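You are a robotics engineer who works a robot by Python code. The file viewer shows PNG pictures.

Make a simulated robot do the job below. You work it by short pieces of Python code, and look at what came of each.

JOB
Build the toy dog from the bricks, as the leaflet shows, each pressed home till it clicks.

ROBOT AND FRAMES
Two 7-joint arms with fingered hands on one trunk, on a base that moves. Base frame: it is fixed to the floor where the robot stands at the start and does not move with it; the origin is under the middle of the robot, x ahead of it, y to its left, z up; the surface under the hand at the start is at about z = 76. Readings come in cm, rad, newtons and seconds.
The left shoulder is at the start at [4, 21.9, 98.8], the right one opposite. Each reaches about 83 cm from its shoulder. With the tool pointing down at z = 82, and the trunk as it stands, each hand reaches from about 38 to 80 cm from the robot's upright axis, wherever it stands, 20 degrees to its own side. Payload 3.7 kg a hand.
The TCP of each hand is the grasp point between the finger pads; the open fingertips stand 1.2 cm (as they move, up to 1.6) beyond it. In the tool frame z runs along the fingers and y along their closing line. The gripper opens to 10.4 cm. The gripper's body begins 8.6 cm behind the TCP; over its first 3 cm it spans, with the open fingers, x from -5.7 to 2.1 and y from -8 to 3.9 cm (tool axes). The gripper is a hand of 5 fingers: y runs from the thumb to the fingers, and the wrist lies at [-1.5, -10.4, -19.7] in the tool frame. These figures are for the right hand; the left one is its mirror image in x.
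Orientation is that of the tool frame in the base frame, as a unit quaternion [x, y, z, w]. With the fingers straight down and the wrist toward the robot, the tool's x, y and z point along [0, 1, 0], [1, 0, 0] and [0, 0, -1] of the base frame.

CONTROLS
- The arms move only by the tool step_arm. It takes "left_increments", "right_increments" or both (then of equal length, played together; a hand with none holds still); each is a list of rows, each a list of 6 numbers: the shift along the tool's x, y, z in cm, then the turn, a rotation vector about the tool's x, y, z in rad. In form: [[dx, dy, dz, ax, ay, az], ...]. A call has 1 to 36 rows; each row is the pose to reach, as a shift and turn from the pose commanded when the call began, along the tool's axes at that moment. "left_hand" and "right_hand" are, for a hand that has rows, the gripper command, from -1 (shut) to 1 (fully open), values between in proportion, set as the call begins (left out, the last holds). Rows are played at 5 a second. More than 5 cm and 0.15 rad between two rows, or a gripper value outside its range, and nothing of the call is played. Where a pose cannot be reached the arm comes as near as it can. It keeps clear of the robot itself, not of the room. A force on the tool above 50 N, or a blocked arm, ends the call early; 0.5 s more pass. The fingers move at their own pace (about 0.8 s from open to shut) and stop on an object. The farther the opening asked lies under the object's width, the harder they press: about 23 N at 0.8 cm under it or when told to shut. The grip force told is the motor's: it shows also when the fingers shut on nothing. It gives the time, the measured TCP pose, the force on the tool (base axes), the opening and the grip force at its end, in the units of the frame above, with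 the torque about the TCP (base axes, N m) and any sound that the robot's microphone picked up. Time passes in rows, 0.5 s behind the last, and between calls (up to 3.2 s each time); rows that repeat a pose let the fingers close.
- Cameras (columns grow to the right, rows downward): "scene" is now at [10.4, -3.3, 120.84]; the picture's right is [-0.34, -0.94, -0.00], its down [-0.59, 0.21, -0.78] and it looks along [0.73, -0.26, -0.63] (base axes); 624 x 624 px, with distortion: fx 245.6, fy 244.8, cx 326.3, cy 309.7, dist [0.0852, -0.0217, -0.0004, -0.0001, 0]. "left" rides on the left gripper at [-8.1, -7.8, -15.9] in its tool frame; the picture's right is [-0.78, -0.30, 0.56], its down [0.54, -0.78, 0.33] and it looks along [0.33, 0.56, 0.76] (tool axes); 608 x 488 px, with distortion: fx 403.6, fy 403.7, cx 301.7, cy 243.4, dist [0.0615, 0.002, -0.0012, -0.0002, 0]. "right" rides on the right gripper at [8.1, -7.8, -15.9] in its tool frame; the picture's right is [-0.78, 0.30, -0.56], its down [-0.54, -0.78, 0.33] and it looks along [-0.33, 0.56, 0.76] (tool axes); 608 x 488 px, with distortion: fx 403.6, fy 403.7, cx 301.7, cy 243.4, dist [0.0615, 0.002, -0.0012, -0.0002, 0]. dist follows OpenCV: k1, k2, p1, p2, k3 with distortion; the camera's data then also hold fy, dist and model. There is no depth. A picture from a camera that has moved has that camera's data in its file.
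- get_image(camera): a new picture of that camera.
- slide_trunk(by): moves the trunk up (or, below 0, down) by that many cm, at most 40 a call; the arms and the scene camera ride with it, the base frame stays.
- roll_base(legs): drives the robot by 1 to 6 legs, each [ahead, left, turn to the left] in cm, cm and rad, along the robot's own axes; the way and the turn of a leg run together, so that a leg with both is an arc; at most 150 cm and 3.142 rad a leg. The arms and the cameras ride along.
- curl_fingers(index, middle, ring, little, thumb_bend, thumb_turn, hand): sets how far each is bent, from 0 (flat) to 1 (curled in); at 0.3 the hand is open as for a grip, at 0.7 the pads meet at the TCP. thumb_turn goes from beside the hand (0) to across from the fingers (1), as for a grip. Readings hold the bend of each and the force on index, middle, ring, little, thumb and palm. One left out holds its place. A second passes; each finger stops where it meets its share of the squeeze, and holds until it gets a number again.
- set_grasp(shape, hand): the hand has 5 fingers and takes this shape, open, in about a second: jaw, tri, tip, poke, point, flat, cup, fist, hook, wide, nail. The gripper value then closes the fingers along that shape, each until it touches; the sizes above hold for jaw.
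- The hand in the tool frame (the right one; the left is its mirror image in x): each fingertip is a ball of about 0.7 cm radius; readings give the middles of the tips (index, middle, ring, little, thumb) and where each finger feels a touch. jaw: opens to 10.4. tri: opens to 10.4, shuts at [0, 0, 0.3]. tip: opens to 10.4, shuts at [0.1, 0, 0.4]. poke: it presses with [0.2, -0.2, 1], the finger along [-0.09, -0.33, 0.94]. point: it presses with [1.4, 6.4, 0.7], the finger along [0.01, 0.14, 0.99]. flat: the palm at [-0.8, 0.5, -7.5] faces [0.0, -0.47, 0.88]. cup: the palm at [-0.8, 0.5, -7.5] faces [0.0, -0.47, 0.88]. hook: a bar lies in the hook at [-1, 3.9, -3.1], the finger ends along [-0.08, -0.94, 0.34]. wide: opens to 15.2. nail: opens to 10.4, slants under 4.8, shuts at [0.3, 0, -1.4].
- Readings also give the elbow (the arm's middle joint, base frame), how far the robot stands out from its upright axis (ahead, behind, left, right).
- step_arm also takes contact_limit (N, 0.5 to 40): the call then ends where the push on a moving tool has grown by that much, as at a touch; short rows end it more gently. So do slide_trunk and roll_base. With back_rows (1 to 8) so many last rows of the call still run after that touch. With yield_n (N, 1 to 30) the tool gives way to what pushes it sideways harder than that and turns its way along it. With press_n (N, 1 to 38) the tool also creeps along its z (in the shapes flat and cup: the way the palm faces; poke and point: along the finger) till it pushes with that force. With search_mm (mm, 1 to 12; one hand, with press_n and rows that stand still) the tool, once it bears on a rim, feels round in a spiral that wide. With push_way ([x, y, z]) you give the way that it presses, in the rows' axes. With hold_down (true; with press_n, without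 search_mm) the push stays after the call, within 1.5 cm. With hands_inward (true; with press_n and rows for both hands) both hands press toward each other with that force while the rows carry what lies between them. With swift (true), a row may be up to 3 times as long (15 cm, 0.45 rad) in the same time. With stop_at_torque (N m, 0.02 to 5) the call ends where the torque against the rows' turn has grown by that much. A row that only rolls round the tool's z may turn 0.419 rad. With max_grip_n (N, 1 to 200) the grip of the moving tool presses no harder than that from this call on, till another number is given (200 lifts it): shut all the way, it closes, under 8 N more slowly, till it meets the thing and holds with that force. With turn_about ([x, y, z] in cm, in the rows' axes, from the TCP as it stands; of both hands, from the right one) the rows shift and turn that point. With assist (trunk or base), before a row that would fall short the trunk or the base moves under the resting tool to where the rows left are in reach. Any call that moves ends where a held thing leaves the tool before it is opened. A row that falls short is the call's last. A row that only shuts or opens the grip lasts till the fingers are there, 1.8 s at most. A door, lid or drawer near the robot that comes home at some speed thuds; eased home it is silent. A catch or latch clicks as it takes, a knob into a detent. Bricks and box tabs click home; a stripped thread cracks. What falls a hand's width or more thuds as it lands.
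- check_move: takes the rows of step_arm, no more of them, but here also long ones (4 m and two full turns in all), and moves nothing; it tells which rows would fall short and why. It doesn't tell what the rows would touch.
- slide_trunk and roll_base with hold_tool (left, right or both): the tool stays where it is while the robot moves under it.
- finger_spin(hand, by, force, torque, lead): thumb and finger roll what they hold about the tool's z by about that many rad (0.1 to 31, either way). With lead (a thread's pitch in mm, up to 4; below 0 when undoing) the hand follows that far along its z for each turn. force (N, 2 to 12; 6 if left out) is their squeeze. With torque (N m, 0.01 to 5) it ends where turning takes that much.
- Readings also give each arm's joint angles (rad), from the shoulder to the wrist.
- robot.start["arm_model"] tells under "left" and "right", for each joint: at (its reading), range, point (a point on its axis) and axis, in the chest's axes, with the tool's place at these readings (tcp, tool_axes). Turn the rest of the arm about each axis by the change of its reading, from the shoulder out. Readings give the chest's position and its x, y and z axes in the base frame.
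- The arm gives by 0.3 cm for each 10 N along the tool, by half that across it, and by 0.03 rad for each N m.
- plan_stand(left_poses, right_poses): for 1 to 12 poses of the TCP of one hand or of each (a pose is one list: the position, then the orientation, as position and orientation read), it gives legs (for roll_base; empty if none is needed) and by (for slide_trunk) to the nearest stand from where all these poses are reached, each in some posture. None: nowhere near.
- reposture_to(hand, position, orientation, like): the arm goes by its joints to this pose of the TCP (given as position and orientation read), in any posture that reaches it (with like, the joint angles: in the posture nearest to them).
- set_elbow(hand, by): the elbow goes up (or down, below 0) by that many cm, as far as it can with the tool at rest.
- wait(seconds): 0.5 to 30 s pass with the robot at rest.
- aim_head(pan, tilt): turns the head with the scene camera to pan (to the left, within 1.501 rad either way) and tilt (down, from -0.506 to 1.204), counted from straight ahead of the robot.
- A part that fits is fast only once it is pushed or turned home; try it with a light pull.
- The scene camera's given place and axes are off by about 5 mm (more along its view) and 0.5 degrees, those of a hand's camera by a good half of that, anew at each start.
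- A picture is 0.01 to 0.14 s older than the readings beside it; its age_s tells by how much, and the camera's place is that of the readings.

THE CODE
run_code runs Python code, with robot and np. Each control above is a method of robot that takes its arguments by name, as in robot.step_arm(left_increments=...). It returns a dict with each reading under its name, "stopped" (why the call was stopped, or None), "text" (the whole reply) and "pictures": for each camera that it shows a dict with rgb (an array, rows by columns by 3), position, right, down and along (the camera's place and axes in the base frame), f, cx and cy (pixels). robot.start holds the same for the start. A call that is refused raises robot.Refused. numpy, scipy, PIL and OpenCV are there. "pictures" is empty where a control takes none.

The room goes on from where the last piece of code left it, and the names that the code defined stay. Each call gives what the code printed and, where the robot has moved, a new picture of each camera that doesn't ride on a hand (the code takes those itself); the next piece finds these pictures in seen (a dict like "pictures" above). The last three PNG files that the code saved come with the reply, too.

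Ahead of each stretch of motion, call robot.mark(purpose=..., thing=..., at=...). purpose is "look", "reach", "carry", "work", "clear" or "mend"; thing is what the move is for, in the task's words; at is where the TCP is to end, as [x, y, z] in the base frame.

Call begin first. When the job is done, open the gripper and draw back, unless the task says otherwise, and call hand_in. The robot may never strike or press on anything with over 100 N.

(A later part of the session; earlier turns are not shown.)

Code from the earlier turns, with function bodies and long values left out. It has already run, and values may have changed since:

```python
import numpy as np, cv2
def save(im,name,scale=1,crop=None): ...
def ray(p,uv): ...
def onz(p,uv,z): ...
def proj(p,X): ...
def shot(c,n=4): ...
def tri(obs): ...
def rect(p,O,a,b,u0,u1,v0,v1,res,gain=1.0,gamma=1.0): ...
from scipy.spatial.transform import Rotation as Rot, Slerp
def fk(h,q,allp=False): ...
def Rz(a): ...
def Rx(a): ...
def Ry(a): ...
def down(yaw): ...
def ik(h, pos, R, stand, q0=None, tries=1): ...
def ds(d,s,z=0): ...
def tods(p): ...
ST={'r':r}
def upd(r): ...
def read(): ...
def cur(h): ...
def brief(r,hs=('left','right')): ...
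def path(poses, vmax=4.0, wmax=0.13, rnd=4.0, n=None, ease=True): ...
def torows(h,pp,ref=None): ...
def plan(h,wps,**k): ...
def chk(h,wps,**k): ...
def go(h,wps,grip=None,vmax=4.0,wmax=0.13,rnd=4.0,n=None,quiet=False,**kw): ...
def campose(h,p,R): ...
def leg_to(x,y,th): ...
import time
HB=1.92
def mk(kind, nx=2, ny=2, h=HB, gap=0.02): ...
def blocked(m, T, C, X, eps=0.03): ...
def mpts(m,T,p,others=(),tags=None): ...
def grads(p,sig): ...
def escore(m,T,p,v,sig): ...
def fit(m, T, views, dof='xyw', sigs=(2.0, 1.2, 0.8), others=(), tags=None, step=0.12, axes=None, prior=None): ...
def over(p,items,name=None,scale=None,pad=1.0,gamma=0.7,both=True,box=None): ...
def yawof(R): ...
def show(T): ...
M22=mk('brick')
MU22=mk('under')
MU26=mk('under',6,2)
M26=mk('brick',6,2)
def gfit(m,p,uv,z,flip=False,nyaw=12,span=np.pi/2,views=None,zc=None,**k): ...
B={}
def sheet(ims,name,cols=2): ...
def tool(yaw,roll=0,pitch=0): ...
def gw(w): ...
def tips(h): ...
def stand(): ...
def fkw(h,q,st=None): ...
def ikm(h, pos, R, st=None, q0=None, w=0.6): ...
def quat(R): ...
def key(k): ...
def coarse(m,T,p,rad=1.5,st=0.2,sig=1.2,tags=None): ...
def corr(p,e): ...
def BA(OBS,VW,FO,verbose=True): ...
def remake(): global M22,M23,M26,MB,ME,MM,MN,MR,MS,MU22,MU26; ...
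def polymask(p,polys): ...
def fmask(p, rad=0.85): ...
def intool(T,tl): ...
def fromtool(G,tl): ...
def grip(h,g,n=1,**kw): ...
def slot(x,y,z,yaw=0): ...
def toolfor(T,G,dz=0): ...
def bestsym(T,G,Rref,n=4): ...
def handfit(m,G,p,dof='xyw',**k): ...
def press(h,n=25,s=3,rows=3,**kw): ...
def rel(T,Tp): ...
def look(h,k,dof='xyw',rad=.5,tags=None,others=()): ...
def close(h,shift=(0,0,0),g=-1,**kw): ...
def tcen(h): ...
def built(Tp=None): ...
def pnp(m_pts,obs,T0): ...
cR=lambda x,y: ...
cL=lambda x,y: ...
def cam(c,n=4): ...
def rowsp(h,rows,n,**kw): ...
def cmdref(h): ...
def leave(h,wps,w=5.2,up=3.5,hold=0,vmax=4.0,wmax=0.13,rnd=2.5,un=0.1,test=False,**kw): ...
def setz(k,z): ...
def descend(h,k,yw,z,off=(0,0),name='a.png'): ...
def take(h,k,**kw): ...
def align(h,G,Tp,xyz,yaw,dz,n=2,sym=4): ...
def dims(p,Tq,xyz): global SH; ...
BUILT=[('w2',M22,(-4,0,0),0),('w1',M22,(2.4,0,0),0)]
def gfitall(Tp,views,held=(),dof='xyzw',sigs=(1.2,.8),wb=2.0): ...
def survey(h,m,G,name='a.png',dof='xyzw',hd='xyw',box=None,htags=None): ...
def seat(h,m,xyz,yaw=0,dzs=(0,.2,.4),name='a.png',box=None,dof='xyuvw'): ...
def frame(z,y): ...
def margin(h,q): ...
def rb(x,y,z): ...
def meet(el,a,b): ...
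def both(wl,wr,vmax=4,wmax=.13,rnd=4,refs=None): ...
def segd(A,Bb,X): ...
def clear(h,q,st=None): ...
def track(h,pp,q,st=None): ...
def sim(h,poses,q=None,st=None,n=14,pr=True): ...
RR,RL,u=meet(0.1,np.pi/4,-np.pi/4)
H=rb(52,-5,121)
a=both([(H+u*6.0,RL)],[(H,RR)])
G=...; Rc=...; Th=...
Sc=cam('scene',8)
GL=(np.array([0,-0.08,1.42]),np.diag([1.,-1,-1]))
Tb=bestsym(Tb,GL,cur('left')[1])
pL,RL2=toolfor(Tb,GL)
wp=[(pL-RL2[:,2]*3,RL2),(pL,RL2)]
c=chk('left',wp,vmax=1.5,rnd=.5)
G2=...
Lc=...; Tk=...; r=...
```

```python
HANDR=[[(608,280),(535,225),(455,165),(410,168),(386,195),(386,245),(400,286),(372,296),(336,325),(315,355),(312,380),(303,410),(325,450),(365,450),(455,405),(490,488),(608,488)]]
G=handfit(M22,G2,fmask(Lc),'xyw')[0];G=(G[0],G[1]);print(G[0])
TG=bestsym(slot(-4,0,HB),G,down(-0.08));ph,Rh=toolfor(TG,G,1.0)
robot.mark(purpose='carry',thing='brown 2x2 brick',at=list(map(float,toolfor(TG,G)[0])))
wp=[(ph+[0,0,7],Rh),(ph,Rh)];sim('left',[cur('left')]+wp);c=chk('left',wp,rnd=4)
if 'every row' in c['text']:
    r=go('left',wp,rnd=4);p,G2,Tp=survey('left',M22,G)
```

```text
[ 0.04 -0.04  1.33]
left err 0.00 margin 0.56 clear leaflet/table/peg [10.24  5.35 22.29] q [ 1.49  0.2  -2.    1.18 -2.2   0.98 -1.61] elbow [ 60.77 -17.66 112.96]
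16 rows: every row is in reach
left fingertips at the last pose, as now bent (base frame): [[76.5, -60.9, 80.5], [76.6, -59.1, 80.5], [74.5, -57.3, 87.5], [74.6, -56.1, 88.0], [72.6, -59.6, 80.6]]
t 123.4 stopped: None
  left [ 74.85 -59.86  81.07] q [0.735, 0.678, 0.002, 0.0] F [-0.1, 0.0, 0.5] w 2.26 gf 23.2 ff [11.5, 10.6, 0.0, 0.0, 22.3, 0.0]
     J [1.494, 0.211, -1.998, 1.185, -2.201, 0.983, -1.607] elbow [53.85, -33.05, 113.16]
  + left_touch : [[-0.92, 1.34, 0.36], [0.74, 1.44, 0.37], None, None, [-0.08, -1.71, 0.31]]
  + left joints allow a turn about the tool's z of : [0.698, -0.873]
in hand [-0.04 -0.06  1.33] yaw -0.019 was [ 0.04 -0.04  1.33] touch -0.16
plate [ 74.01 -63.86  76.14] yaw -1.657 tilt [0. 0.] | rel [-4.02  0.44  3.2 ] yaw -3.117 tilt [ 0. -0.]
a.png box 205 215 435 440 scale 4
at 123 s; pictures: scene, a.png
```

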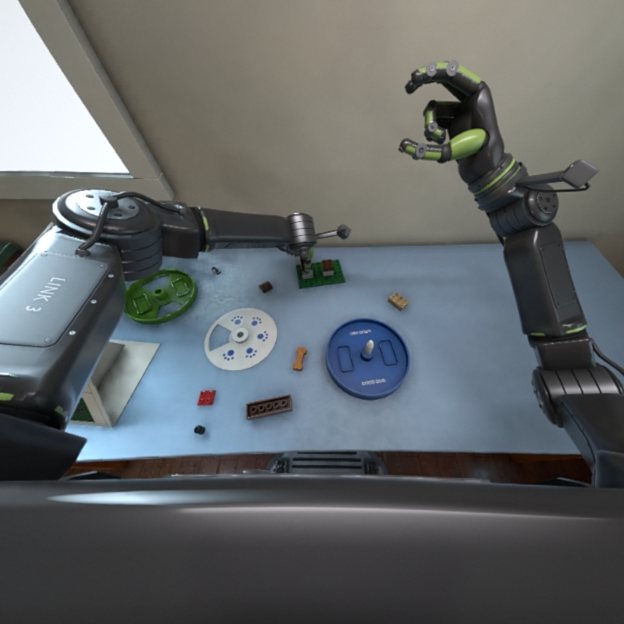

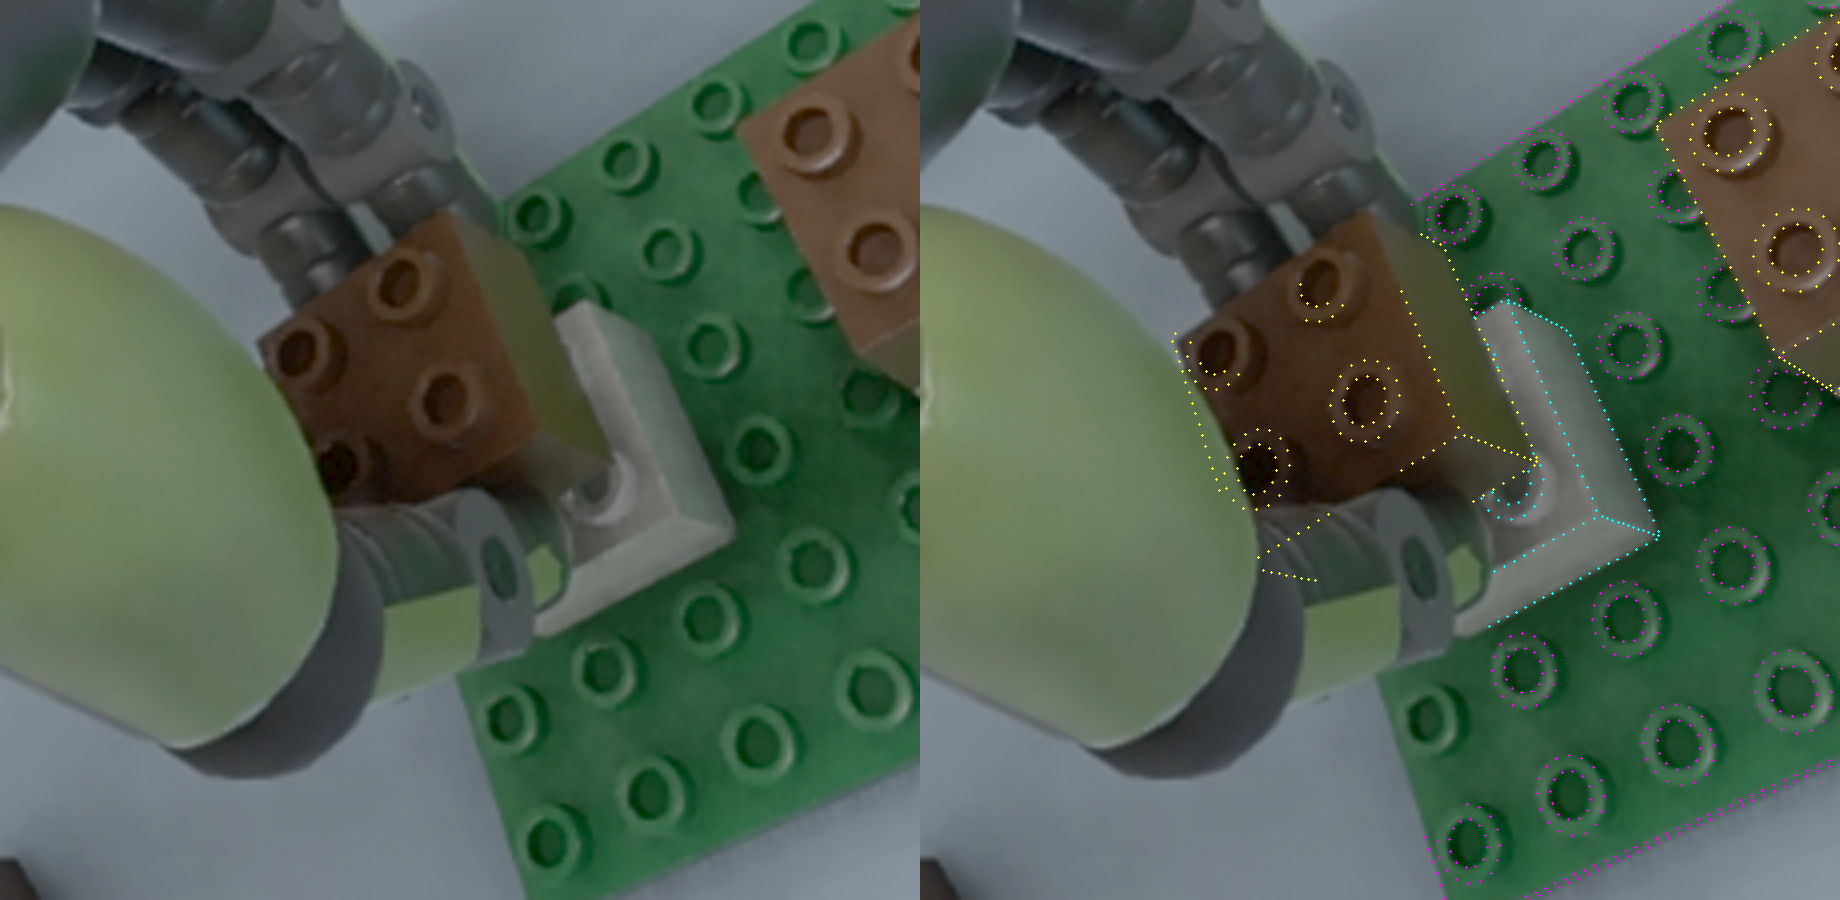

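```python
r=align('left',G2,Tp,(-4,0,HB),0,0.55)
p,G2,Tp=survey('left',M22,G2)
```

```text
shift [-0.43  0.02 -0.73] turn [-0.08  0.44 -2.46]
t 124.3 stopped: None
  left [ 74.44 -59.79  80.13] q [0.744, 0.668, 0.002, -0.003] F [0.6, -0.2, -0.5] w 2.26 gf 23.1 ff [11.5, 10.8, 0.1, 0.0, 22.3, 0.0]
     J [1.482, 0.215, -2.005, 1.192, -2.217, 0.965, -1.609] elbow [53.99, -32.57, 112.8]
  + left_touch : [[-0.89, 1.4, 0.39], [0.79, 1.41, 0.32], None, None, [-0.11, -1.79, 0.27]]
  + left joints allow a turn about the tool's z of : [0.698, -1.047]
in hand [-0.02 -0.06  1.33] yaw -0.023 was [-0.04 -0.06  1.33] touch -0.19
plate [ 74.03 -63.73  76.01] yaw -1.660 tilt [0. 0.] | rel [-3.95 -0.01  2.39] yaw -3.137 tilt [0.01 0.  ]
a.png box 205 215 435 440 scale 4
at 124 s; pictures: scene, a.png
```

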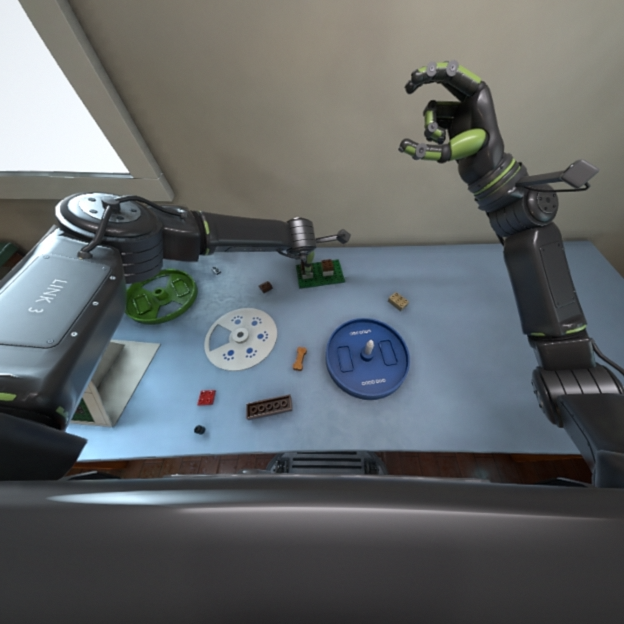

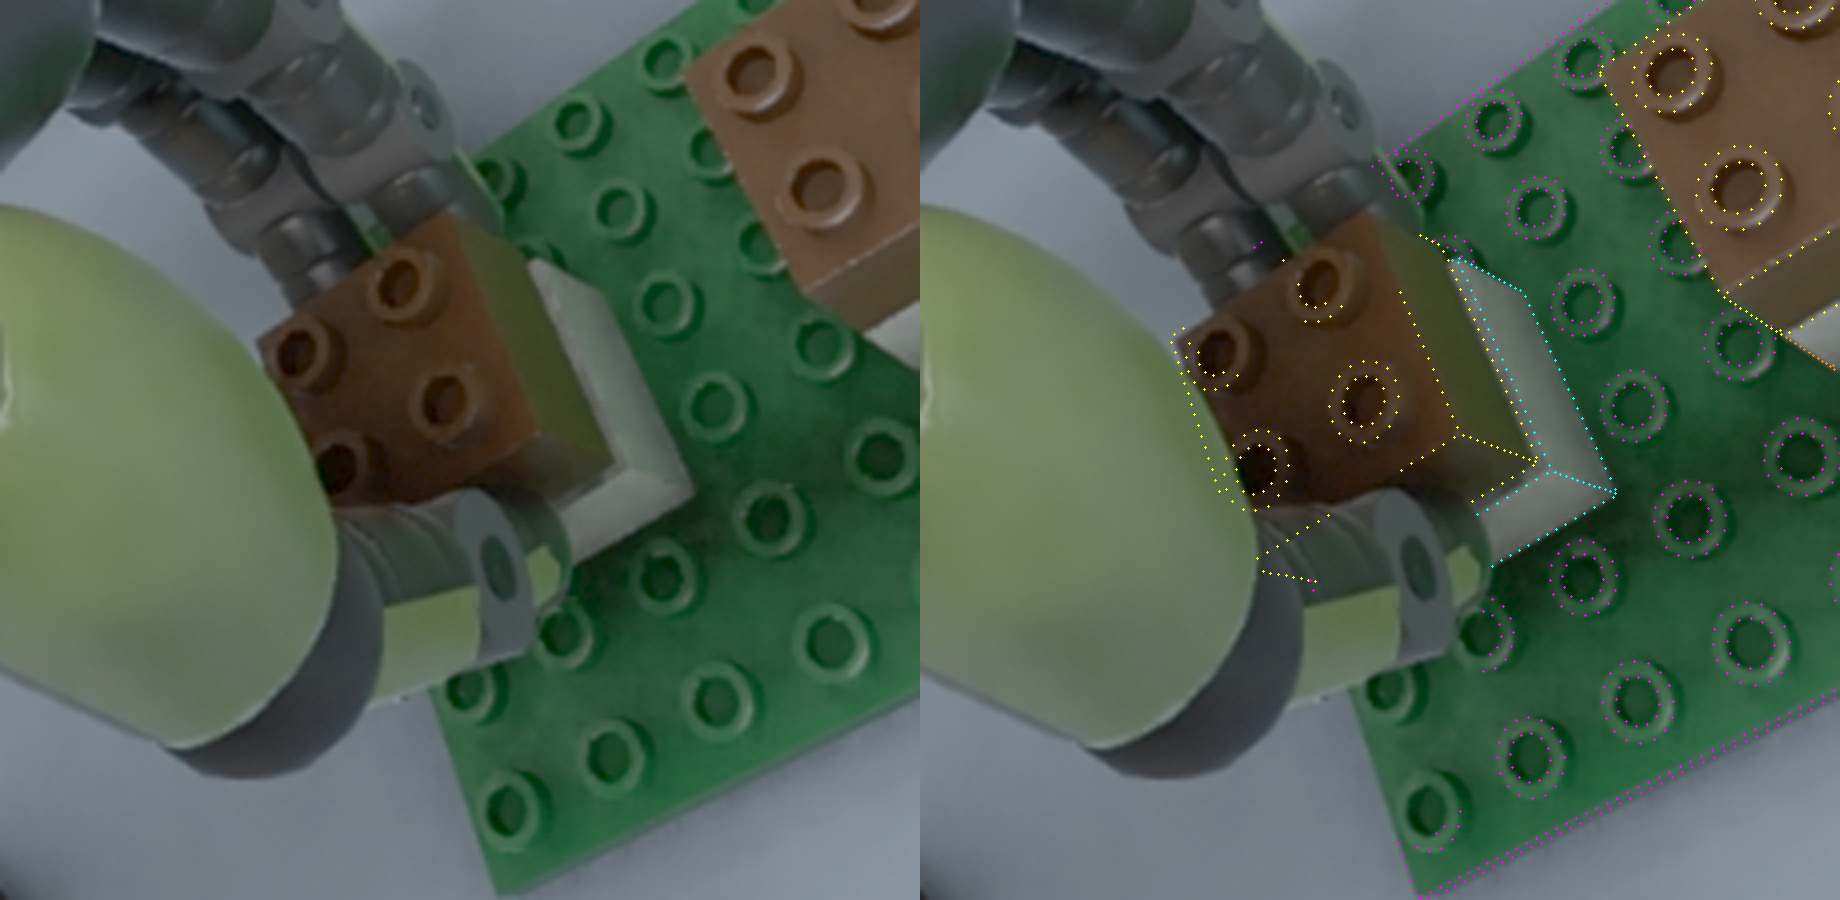

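```python
B['plate']=Tp
robot.mark(purpose='work',thing='brown 2x2 brick',at=[74.4,-59.8,79.6])
r=rowsp('left',[[0.04,0,0,0,0,0]]*9,27)
p,Tp=seat('left',M22,(-4,0,HB))
```

```text
t 126.7 stopped: None
  left [ 74.55 -59.89  78.36] q [0.743, 0.669, 0.002, -0.001] F [-2.1, 2.0, 12.5] w 2.24 gf 23.3 ff [11.5, 9.8, 0.0, 0.1, 23.2, 0.0]
     J [1.443, 0.195, -2.012, 1.141, -2.236, 0.934, -1.604] elbow [53.44, -33.54, 111.75]
  + left_mean force : [-2.23, 2.22, 19.64]
  + left_touch : [[-0.89, 1.28, 0.22], [0.89, 1.25, 0.28], None, None, [0.01, -1.93, 0.17]]
  + right_mean force : [-0.04, 0.06, 0.11]
  + left joints allow a turn about the tool's z of : [0.698, -0.873]
  + heard : click
plate [ 74.03 -63.75  75.92] yaw -1.659 tilt [0. 0.]
0 [-4.03  0.03  1.92] yaw 0.013 tilt [0.01 0.  ] 0.182 tool [ 0.14 -0.15  0.12]
0.2 [-3.98 -0.1   2.12] yaw 0.046 tilt [0.02 0.  ] 0.1759 tool [ 0.09 -0.28 -0.08]
0.4 [-3.95 -0.25  2.33] yaw 0.107 tilt [0.11 0.03] 0.1503 tool [ 0.06 -0.43 -0.28]
a.png box 205 215 435 440 scale 4
at 127 s; pictures: scene, a.png
```

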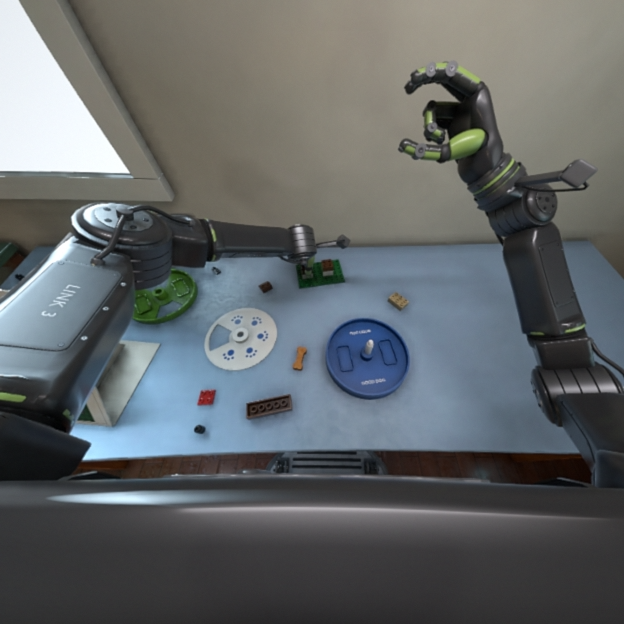

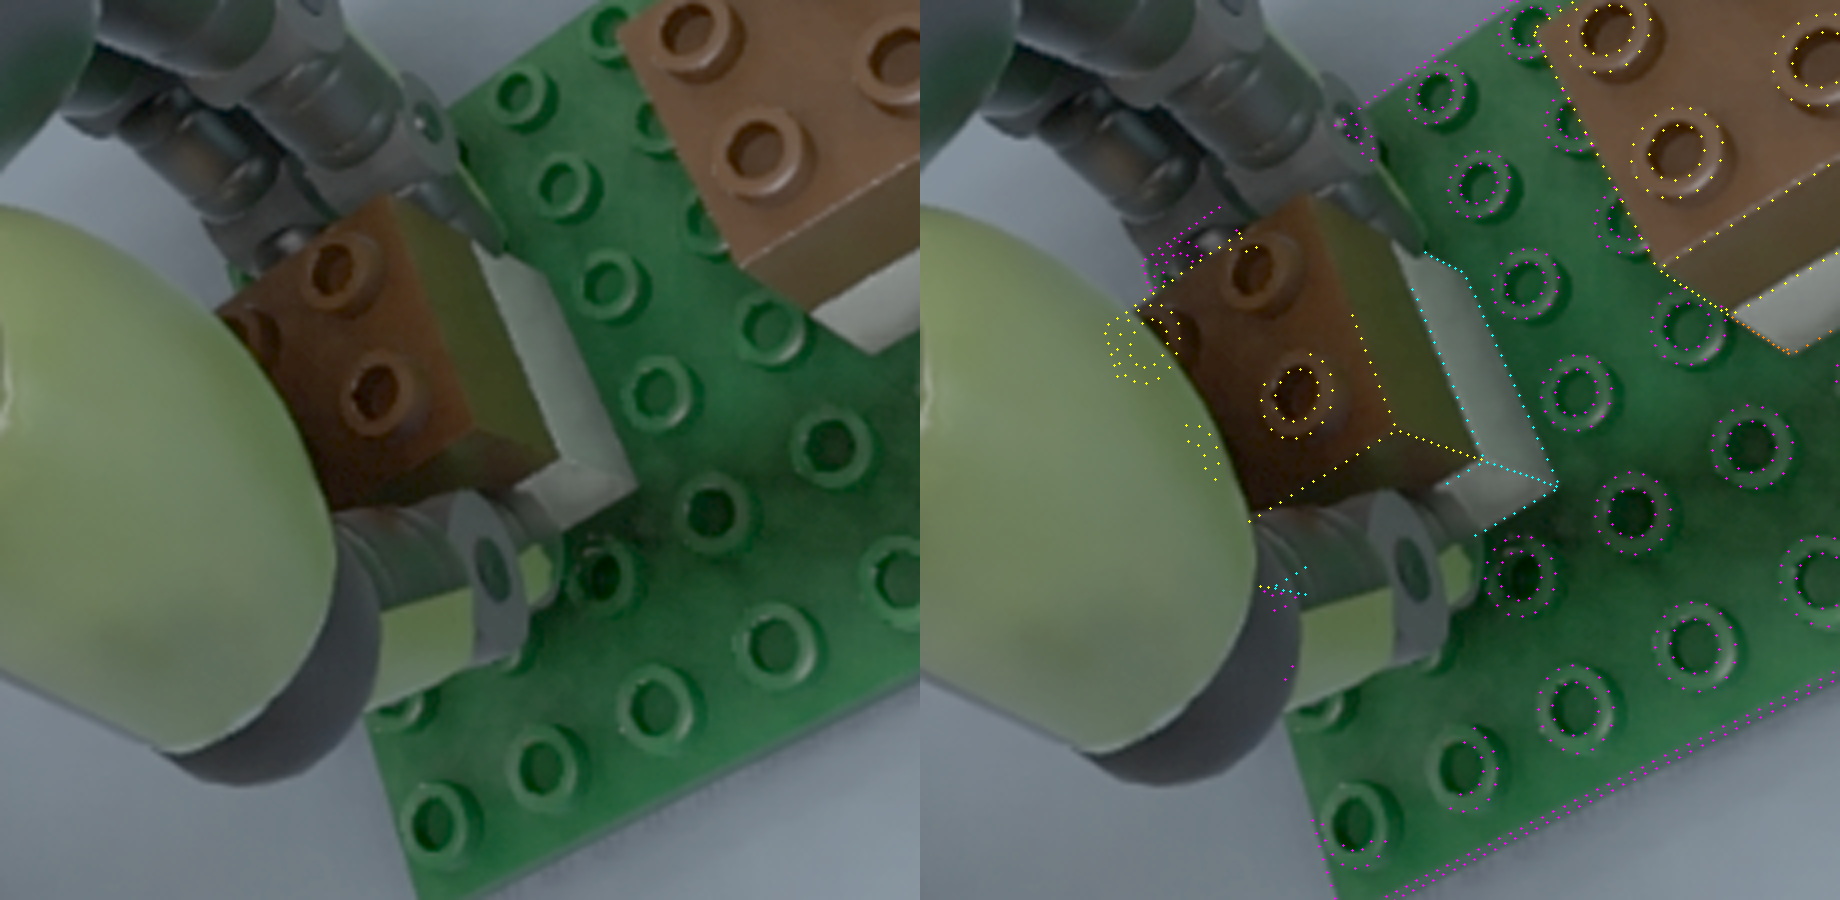

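```python
B['plate']=(np.r_[Tp[0][:2],76.12],Tp[1]);BUILT.append(('b1',M22,(-4,0,HB),0))
Sc=cam('scene',6);T,s=fit(MU26,B['long'],[Sc],'xyw',sigs=(1.2,.8),tags=[0,3]);print(show(T),show(B['long']))
ywl=yawof(B['long'][1])-np.pi/2;pk=np.r_[B['long'][0][:2],78.0]-down(ywl)[:,0]*3.0;print(pk,ywl)
f=Rz(stand()[2])[:,0]
for back in(11,14):
    st=stand();st[0]-=f[0]*back;st[1]-=f[1]*back;print('back',back)
    p0,R0_=cur('left')
    q=sim('left',[(p0,R0_),(p0+[0,0,6],R0_),(pk+f*back+[0,0,8],down(ywl))])
    q=sim('left',[(pk+[0,0,8],down(ywl)),(pk,down(ywl))],q,st)
    for a_ in(0,-0.5):
        RR,RL,u=meet(-0.1,a_,a_);H=rb(50-back,0,112)
        q2=sim('left',[(pk,down(ywl)),(pk+[0,0,10],down(ywl)),(H+RR[:,0]*3.9,RL)],q,st)
        qr=sim('right',[(cur('right')[0]-f*back,cur('right')[1]),(H-u*6,RR),(H,RR)],None,st)
        pr=np.r_[B['red'][0][:2],77.3]
        q3=sim('left',[(H+RR[:,0]*3.9,RL),(H+u*7+RR[:,0]*3.9,RL),(pr+[0,0,8],down(-.231)),(pr,down(-.231))],q2,st)
        qr=sim('right',[(H+f*back,RR),(slot(0,0,12)[0],down(-.09)),(slot(0,0,5.3)[0],down(-.09))],qr)
```

```text
[ 37.75 -43.2   78.47] yaw 1.500 tilt [ 0. -0.] [ 37.76 -43.1   78.47] yaw 1.493 tilt [ 0. -0.]
[ 37.53 -46.09  78.  ] -0.07757488076533514
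back 11
left err 0.00 margin 0.10 clear leaflet/table/peg [ 7.84  5.34 15.14] q [ 1.59  0.47 -2.06  2.41 -2.44  1.65 -0.88] elbow [ 58.7   -9.58 115.86]
left err 0.00 margin 0.11 clear leaflet/table/peg [ 8.73  2.5  17.68] q [ 1.42  0.42 -2.21  2.25 -2.66  1.57 -0.83] elbow [ 47.67 -10.7  110.62]
left err 0.23 margin 0.05 clear leaflet/table/peg [ 9.7   6.91 19.02] q [ 1.12  0.85 -1.15  2.04 -2.81  0.21 -0.52] elbow [ 39.1    0.6  107.28]
right err 0.00 margin 0.19 clear leaflet/table/peg [47.6  10.09 20.08] q [ 1.67  0.88 -1.83  2.03  2.67  0.25  0.42] elbow [ 39.18 -89.19 118.05]
left err 0.51 margin 0.05 clear leaflet/table/peg [10.32  1.92 30.08] q [-0.17  0.92 -0.32  2.27 -2.81  1.19 -2.31] elbow [17.37  3.07 96.5 ]
right err 0.89 margin 0.05 clear leaflet/table/peg [37.89  6.32 18.9 ] q [ 1.66 -0.07 -2.39  1.01  1.39 -0.56  1.26] elbow [ 60.5  -62.58 117.59]
left err 0.00 margin 0.08 clear leaflet/table/peg [ 9.71  6.93 19.02] q [ 1.5   0.87 -1.45  1.94 -1.82  0.3  -0.87] elbow [ 40.6    0.91 114.85]
right err 0.00 margin 0.05 clear leaflet/table/peg [47.6  10.61 20.97] q [ 2.18  0.72 -2.3   2.02  2.81  0.11  1.03] elbow [ 38.72 -85.7  129.59]
left err 0.51 margin 0.05 clear leaflet/table/peg [10.9   1.92 30.62] q [-0.17  0.92 -0.32  2.27 -2.81  1.19 -2.31] elbow [17.35  3.04 96.48]
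right err 0.00 margin 0.05 clear leaflet/table/peg [37.88  6.32 19.41] q [ 1.7  -0.12 -2.52  1.01  1.5  -0.48  1.27] elbow [ 60.25 -61.12 118.76]
back 14
left err 0.00 margin 0.19 clear leaflet/table/peg [ 8.02  5.12 15.4 ] q [ 1.61  0.49 -2.06  2.32 -2.43  1.56 -0.96] elbow [ 58.38  -8.85 116.58]
left err 0.00 margin 0.20 clear leaflet/table/peg [10.88  2.5  17.68] q [ 1.44  0.44 -2.18  2.18 -2.64  1.49 -0.9 ] elbow [ 44.56 -10.04 111.35]
left err 0.00 margin 0.12 clear leaflet/table/peg [11.91  6.91 19.02] q [ 1.1   0.85 -1.12  2.04 -2.74  0.21 -0.61] elbow [ 36.03   0.49 106.79]
right err 0.00 margin 0.19 clear leaflet/table/peg [47.4  11.02 19.89] q [ 1.67  0.88 -1.83  2.03  2.67  0.25  0.42] elbow [ 36.18 -89.16 118.05]
left err 0.03 margin 0.05 clear leaflet/table/peg [11.16  1.81 29.89] q [ 0.31  1.14 -0.88  2.19 -2.81  1.1  -1.98] elbow [ 21.42   6.3  102.63]
right err 0.89 margin 0.05 clear leaflet/table/peg [37.89  6.32 18.9 ] q [ 1.66 -0.07 -2.39  1.01  1.39 -0.56  1.26] elbow [ 60.5  -62.58 117.59]
left err 0.00 margin 0.16 clear leaflet/table/peg [11.92  6.93 19.02] q [ 1.5   0.87 -1.45  1.94 -1.82  0.3  -0.87] elbow [ 37.6    0.94 114.83]
right err 0.00 margin 0.05 clear leaflet/table/peg [47.44 11.54 20.78] q [ 2.18  0.72 -2.3   2.02  2.81  0.11  1.03] elbow [ 35.72 -85.66 129.59]
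left err 0.02 margin 0.05 clear leaflet/table/peg [11.17  1.81 30.32] q [ 0.26  1.13 -0.82  2.19 -2.81  1.11 -2.01] elbow [ 21.01   6.11 102.06]
right err 0.00 margin 0.05 clear leaflet/table/peg [37.88  6.32 19.41] q [ 1.7  -0.12 -2.52  1.01  1.5  -0.48  1.27] elbow [ 60.25 -61.12 118.76]
at 127 s; pictures: none, as the robot has not moved
```

```python
back=15;st=stand();st[0]-=f[0]*back;st[1]-=f[1]*back
qL0=sim('left',[(p0,R0_),(p0+[0,0,6],R0_),(pk+f*back+[0,0,8],down(ywl))]);qL0=sim('left',[(pk+[0,0,8],down(ywl)),(pk,down(ywl))],qL0,st)
qR0=np.array(ST['r']['right_joint angles']);res=[];t0=time.time()
def trk(h,poses,q,st,n=7):
    e,m_,Q=track(h,path(poses,n=n,ease=False),q,st);return e,m_,Q,np.array([clear(h,x,st) for x in Q[:-1]]).min(),np.abs(np.diff(np.vstack([q,Q]),axis=0)).sum()
for Hx,Hy,Hz in((58,-3,115),(62,-3,110),(55,-3,122)):
  for el in(-0.2,0.1):
    for a_ in(-0.6,0,0.4):
        RR,RL,u=meet(el,a_,a_);H=rb(Hx-back,Hy,Hz);HL=H+RR[:,0]*3.9
        l1=trk('left',[(pk,down(ywl)),(pk+[0,0,10],down(ywl)),(HL,RL)],qL0,st)
        r1=trk('right',[(cur('right')[0]-f*back,cur('right')[1]),(H-u*6,RR),(H,RR)],qR0,st)
        l2=trk('left',[(HL,RL),(HL+u*7,RL),(pr+[0,0,8],down(-.231)),(pr,down(-.231))],l1[2][-1],st)
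        r2=trk('right',[(H+f*back,RR),(slot(0,0,12)[0],down(-.09)),(slot(0,0,5.3)[0],down(-.09))],r1[2][-1],stand())
        A=[l1,r1,l2,r2];print(Hx,Hy,Hz,el,a_,'err',np.round([x[0] for x in A],1),'marg',np.round([x[1] for x in A],2),'clr',np.round([x[3] for x in A],0),'travel',np.round([x[4] for x in A],1),'J6',np.round([l1[2][-1][5],r1[2][-1][5]],2))
print(time.time()-t0)
```

```text
left err 0.00 margin 0.22 clear leaflet/table/peg [ 8.1   5.05 15.5 ] q [ 1.62  0.5  -2.05  2.29 -2.42  1.54 -0.99] elbow [ 58.31  -8.69 116.76]
left err 0.00 margin 0.23 clear leaflet/table/peg [11.68  2.5  17.68] q [ 1.45  0.45 -2.17  2.15 -2.63  1.47 -0.93] elbow [ 43.54  -9.9  111.55]
58 -3 115 -0.2 -0.6 err [0. 0. 0. 0.] marg [0.22 0.51 0.05 0.05] clr [11. 15. 10. 13.] travel [5.8 7.3 6.1 3.7] J6 [ 0.42 -0.39]
58 -3 115 -0.2 0 err [0. 0. 0. 0.] marg [0.19 0.52 0.05 0.45] clr [11. 13. 10. 12.] travel [ 5.7  5.4 10.8  3.8] J6 [ 0.08 -0.24]
58 -3 115 -0.2 0.4 err [0. 0. 0. 0.] marg [0.05 0.52 0.05 0.5 ] clr [11. 12. 10. 12.] travel [ 6.9  2.9 10.1  5. ] J6 [-0.08 -0.33]
58 -3 115 0.1 -0.6 err [0. 0. 0. 0.] marg [0.23 0.46 0.05 0.25] clr [10. 13. 10. 13.] travel [5.  5.7 5.9 4.3] J6 [ 0.69 -0.3 ]
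58 -3 115 0.1 0 err [0. 0. 0. 0.] marg [0.2  0.49 0.05 0.09] clr [10. 12. 10. 13.] travel [4.7 3.4 6.9 5.9] J6 [ 0.19 -0.1 ]
58 -3 115 0.1 0.4 err [0. 0. 0. 0.] marg [0.17 0.49 0.05 0.5 ] clr [10. 11. 10. 13.] travel [5.4 1.5 9.5 6.5] J6 [ 0.02 -0.33]
62 -3 110 -0.2 -0.6 err [0. 0. 0. 0.] marg [0.23 0.52 0.05 0.32] clr [11. 14.  8. 12.] travel [6.7 6.6 5.9 3.3] J6 [ 0.48 -0.5 ]
62 -3 110 -0.2 0 err [0. 0. 0. 0.] marg [0.22 0.52 0.05 0.47] clr [11. 12.  8. 12.] travel [ 5.6  4.3 10.7  4. ] J6 [-0.14 -0.32]
62 -3 110 -0.2 0.4 err [0. 0. 0. 0.] marg [0.05 0.52 0.05 0.5 ] clr [11. 12.  7. 12.] travel [7.1 2.2 9.8 5.3] J6 [-0.29 -0.48]
62 -3 110 0.1 -0.6 err [0. 0. 0. 0.] marg [0.23 0.48 0.05 0.4 ] clr [10. 13. 10. 12.] travel [5.6 5.  5.9 4.1] J6 [ 0.65 -0.4 ]
62 -3 110 0.1 0 err [0. 0. 0. 0.] marg [0.22 0.49 0.05 0.46] clr [10. 11. 10. 12.] travel [ 5.2  2.7 10.6  5.3] J6 [-0.05 -0.29]
62 -3 110 0.1 0.4 err [0. 0. 0. 0.] marg [0.19 0.49 0.05 0.5 ] clr [10. 10.  9. 12.] travel [5.7 1.4 9.3 6.6] J6 [-0.15 -0.53]
55 -3 122 -0.2 -0.6 err [0. 0. 0. 0.] marg [0.22 0.41 0.05 0.05] clr [11. 15. 11. 13.] travel [5.5 7.9 6.3 4.1] J6 [ 0.47 -0.44]
55 -3 122 -0.2 0 err [0. 0. 0. 0.] marg [0.17 0.52 0.05 0.45] clr [11. 14. 11. 13.] travel [5.8 6.2 7.1 3.9] J6 [ 0.25 -0.32]
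55 -3 122 -0.2 0.4 err [0. 0. 0. 0.] marg [0.05 0.52 0.05 0.49] clr [11. 13. 11. 13.] travel [6.7 4.  9.3 4.6] J6 [ 0.11 -0.25]
55 -3 122 0.1 -0.6 err [0. 0. 0. 0.] marg [0.23 0.44 0.05 0.13] clr [10. 14. 11. 14.] travel [5.  6.6 6.1 4.4] J6 [ 0.8 -0.3]
55 -3 122 0.1 0 err [0. 0. 0. 0.] marg [0.18 0.38 0.05 0.05] clr [10. 12. 11. 13.] travel [4.8 4.6 6.4 5.9] J6 [0.35 0.04]
55 -3 122 0.1 0.4 err [0. 0. 0. 0.] marg [0.15 0.5  0.05 0.48] clr [11. 12. 11. 13.] travel [5.1 2.5 9.  6.4] J6 [ 0.15 -0.11]
67.67418384552002
at 127 s; pictures: none, as the robot has not moved
```

```python
robot.mark(purpose='reach',thing='brown 2x6 brick',at=list(map(float,pk)))
r=leave('left',[(pk+f*back+[0,0,6.5],down(ywl))],w=5.4,up=7.0,hold=2)
if r:
    r=upd(robot.roll_base(legs=[[-back,0,0]]));brief(r);print(r['robot x, y, heading'],tods(np.r_[r['robot x, y, heading'][:2],0]))
    p,T=look('left','long');over(p,[(MU26,T)],'a.png',scale=3,pad=1);B['long']=T
```

```text
t 130.4 stopped: None
  left [ 51.99 -50.29  84.85] q [0.736, 0.677, -0.002, -0.002] F [0.7, -0.8, -0.2] w 5.33 gf 0.0 ff [0.0, 0.0, 0.1, 0.0, 0.1, 0.0]
     J [1.595, 0.504, -2.073, 2.278, -2.459, 1.515, -0.99] elbow [53.75, -23.59, 116.09]
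  + left joints allow a turn about the tool's z of : [1.222, -4.887]
t 132.4 stopped: None
  left [ 37.61 -46.2   84.81] q [0.736, 0.677, -0.003, -0.001] F [0.9, 0.3, -0.1] w 5.33 gf 0.1 ff [0.0, 0.0, 0.1, 0.0, 0.0, 0.2]
     J [1.595, 0.504, -2.073, 2.278, -2.459, 1.513, -0.99] elbow [39.13, -19.69, 116.42]
  right [ 44.89 -69.95 120.51] q [0.341, 0.577, 0.719, -0.185] F [0.0, -0.5, -0.1] w 5.64 gf 0.1 ff [0.0, 0.0, 0.1, 0.0, 0.0, 0.0]
     J [0.613, 0.536, -0.251, 1.735, 2.374, -0.583, -0.321] elbow [8.6, -87.13, 94.86]
[-1.92, -44.86, -0.276] [  9.89 -43.8    0.  ]
long [ 37.66 -43.4   78.47] yaw 1.505 tilt [ 0. -0.] score 0.237 moved [-0.11 -0.3   0.  ] in tool [ 2.81 -0.15  6.33]
a.png box 226 258 453 451 scale 3
at 132 s; pictures: scene, a.png
```

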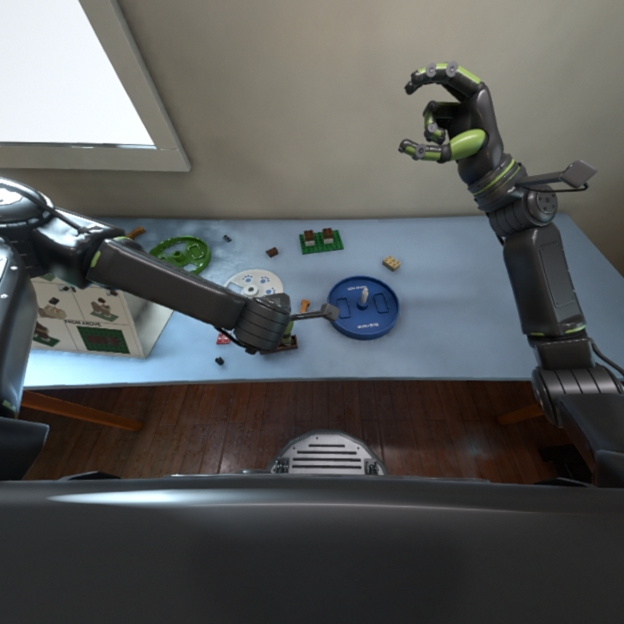

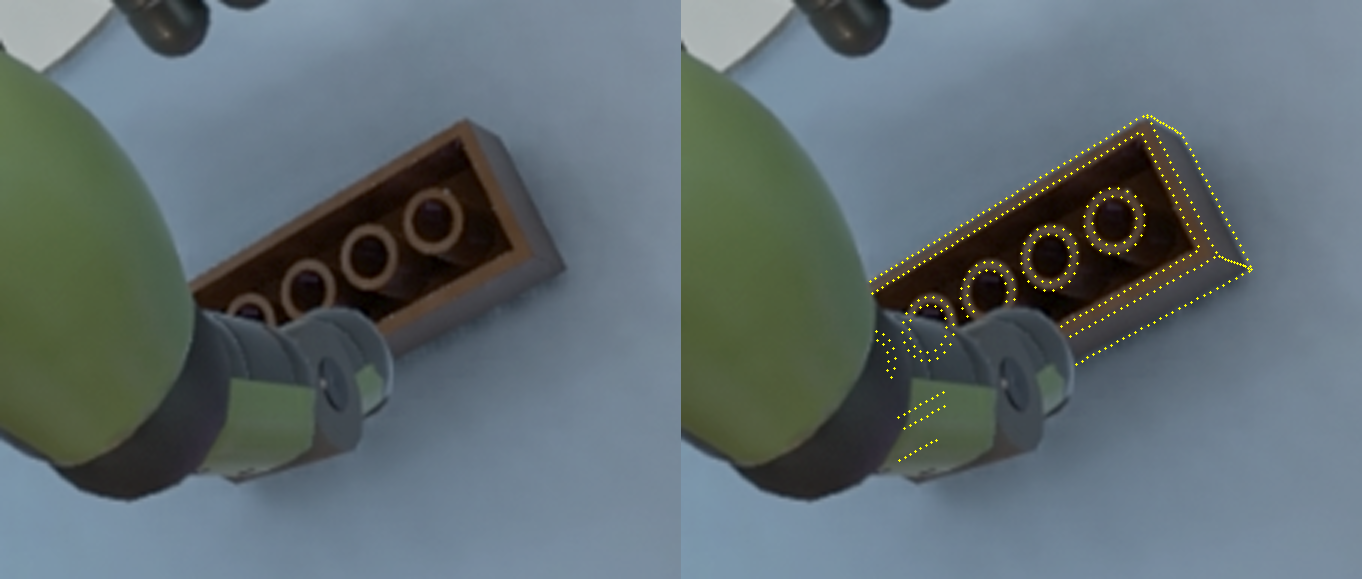

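```python
p,T=descend('left','long',yawof(T[1])-np.pi/2,77.95,off=(-3.0,0))
g=intool(T,cur('left'))[0]
if abs(g[0]-3)<.4 and abs(g[1])<.6:
    G=take('left','long')
    RR,RL,u=meet(0.1,-0.6,-0.6);H=rb(62,-3,110);HL=H+RR[:,0]*3.9;p0,R0_=cur('left')
    wl=[(p0+[0,0,9],R0_),(HL+u*0.9,RL)];wr=[(H-u*5.5,RR)]
    a=both(wl,wr);c=robot.check_move(**a);print(len(a['left_increments']),c['text']);sim('left',[cur('left')]+wl);sim('right',[cur('right')]+wr)
```

```text
t 134.1 stopped: None
  left [ 37.4  -46.14  77.93] q [0.731, 0.682, 0.0, 0.0] F [1.0, -0.5, -0.5] w 5.33 gf 0.0 ff [0.0, 0.1, 0.1, 0.1, 0.0, 0.1]
     J [1.438, 0.45, -2.162, 2.15, -2.632, 1.477, -0.922] elbow [39.22, -21.08, 111.82]
  + left joints allow a turn about the tool's z of : [1.396, -4.887]
long [ 37.52 -43.2   78.47] yaw 1.512 tilt [ 0. -0.] score 0.199 moved [-0.13  0.2   0.  ] in tool [ 2.94 -0.08 -0.54]
a.png box 74 152 473 488 scale 3
t 135.6 stopped: None
  left [ 37.42 -46.12  77.97] q [0.731, 0.682, 0.0, 0.0] F [-0.7, -0.1, 1.2] w 2.83 gf 20.5 ff [0.4, 1.2, 0.1, 0.0, 1.6, 0.0]
     J [1.44, 0.45, -2.162, 2.15, -2.632, 1.477, -0.922] elbow [39.18, -20.87, 111.14]
  + left_mean force : [-0.16, 0.1, 0.09]
  + left_touch : [[-0.92, 1.31, 0.42], [0.89, 1.3, 0.4], None, None, [0.01, -1.86, 0.26]]
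  + right_mean force : [-0.06, 0.11, 0.0]
  + left joints allow a turn about the tool's z of : [1.396, -4.887]
G [ 2.93 -0.33 -0.5 ] yaw 0.005 touch centre -0.28
17 left hand would fall short: row 15, 16, 17 (row 15: the arm is stretched; short by 2.2 cm and 0.07 rad; no clear posture reaches the last pose from here; it does with the base 10.0 cm ahead and 0.0 to the left; with assist the robot looks for a place from which the rows are in reach)
right hand would fall short: row 15, 16, 17 (row 15: the arm is stretched; short by 0.6 cm and 0.035 rad; no clear posture reaches the last pose from here; it does with the base 10.0 cm ahead and 0.0 to the left; it does with the tool turned by [0.105, 0.017, -0.506] rad about the base axes; with assist the robot looks for a place from which the rows are in reach)
left fingertips at the last pose, as now bent (base frame): [[75.7, -69.7, 112.9], [74.8, -69.3, 111.5], [73.4, -62.7, 112.2], [72.9, -61.9, 111.4], [71.7, -68.6, 114.7]]
right fingertips at the last pose, as now bent (base frame): [[73.3, -74.4, 108.3], [72.4, -74.0, 106.8], [66.5, -78.7, 107.2], [65.7, -78.9, 106.3], [67.1, -73.1, 111.5]]
left err 3.22 margin 0.10 clear leaflet/table/peg [12.43  6.69 18.97] q [ 1.59 -0.04 -1.14  0.13 -1.06  0.85 -2.22] elbow [ 46.13 -25.28 117.86]
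right err 1.69 margin 0.10 clear leaflet/table/peg [58.86 11.28 24.71] q [ 1.46  0.15 -0.99  0.13  2.28 -1.02  0.67] elbow [ 45.61 -69.09 114.29]
at 136 s; pictures: scene
```

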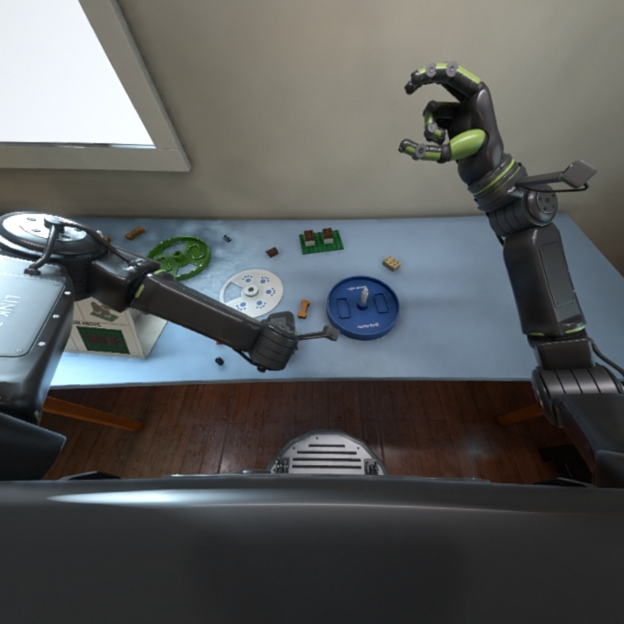

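```python
def rb(x,y,z):
    st=stand();return np.array([st[0],st[1],0])+Rz(st[2])@[x,y,0]+[0,0,z]
H=rb(62,-3,110);HL=H+RR[:,0]*3.9
wl=[(p0+[0,0,9],R0_),(HL+u*0.9,RL)];wr=[(H-u*5.5,RR)]
a=both(wl,wr);c=robot.check_move(**a);print(len(a['left_increments']),c['text']);sim('left',[cur('left')]+wl);sim('right',[cur('right')]+wr)
if 'every row' in c['text']:
    robot.mark(purpose='carry',thing='brown 2x6 brick',at=list(map(float,HL)))
    r=upd(robot.step_arm(**a));brief(r)
    Lc=fmask(cam('left'));Rc=fmask(cam('right'))
    G2,Th,s=handfit(MU26,G,Lc);print(G2[0],yawof(G2[1]),tcen('left'))
    sheet([over(Lc,[(MU26,Th)],scale=3,box=(180,190,440,440)),over(Rc,[(M26,Th)],scale=3,box=(100,190,360,440))],'a.png',1)
```

```text
16 every row is in reach
left fingertips at the last pose, as now bent (base frame): [[61.7, -65.8, 112.9], [60.8, -65.5, 111.5], [59.4, -58.9, 112.2], [59.0, -58.0, 111.4], [57.7, -64.8, 114.7]]
right fingertips at the last pose, as now bent (base frame): [[59.4, -70.5, 108.3], [58.5, -70.1, 106.8], [52.6, -74.8, 107.2], [51.7, -75.1, 106.3], [53.2, -69.2, 111.5]]
left err 0.00 margin 0.24 clear leaflet/table/peg [12.35  6.44 18.93] q [ 1.49  0.49 -1.32  1.29 -1.37  0.66 -1.48] elbow [ 43.54  -8.76 114.65]
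right err 0.00 margin 0.49 clear leaflet/table/peg [56.72 11.41 20.42] q [ 1.33  0.8  -1.33  1.4   2.36 -0.54  1.11] elbow [ 36.88 -87.13 111.39]
t 139.4 stopped: None
  left [ 59.95 -65.08 113.21] q [-0.433, -0.602, 0.631, -0.227] F [0.1, -0.1, 0.0] w 2.18 gf 23.0 ff [9.9, 12.5, 0.0, 0.0, 22.2, 0.1]
     J [1.499, 0.494, -1.321, 1.276, -1.351, 0.656, -1.504] elbow [39.24, -19.98, 114.82]
  right [ 56.08 -70.09 109.42] q [0.63, 0.23, 0.432, -0.602] F [0.6, -0.7, 0.6] w 5.64 gf 0.1 ff [0.1, 0.0, 0.0, 0.0, 0.0, 0.1]
     J [1.326, 0.785, -1.311, 1.395, 2.335, -0.545, 1.122] elbow [12.51, -93.68, 111.05]
  + left_touch : [[-0.78, 1.36, 0.41], [0.87, 1.41, 0.43], None, None, [-0.04, -1.85, 0.24]]
  + left joints allow a turn about the tool's z of : [0.873, -1.047]
  + right joints allow a turn about the tool's z of : [1.222, -1.92]
[ 3.02 -0.34 -0.5 ] -0.032240942338126195 -0.23250000000000004
at 139 s; pictures: scene, a.png
```

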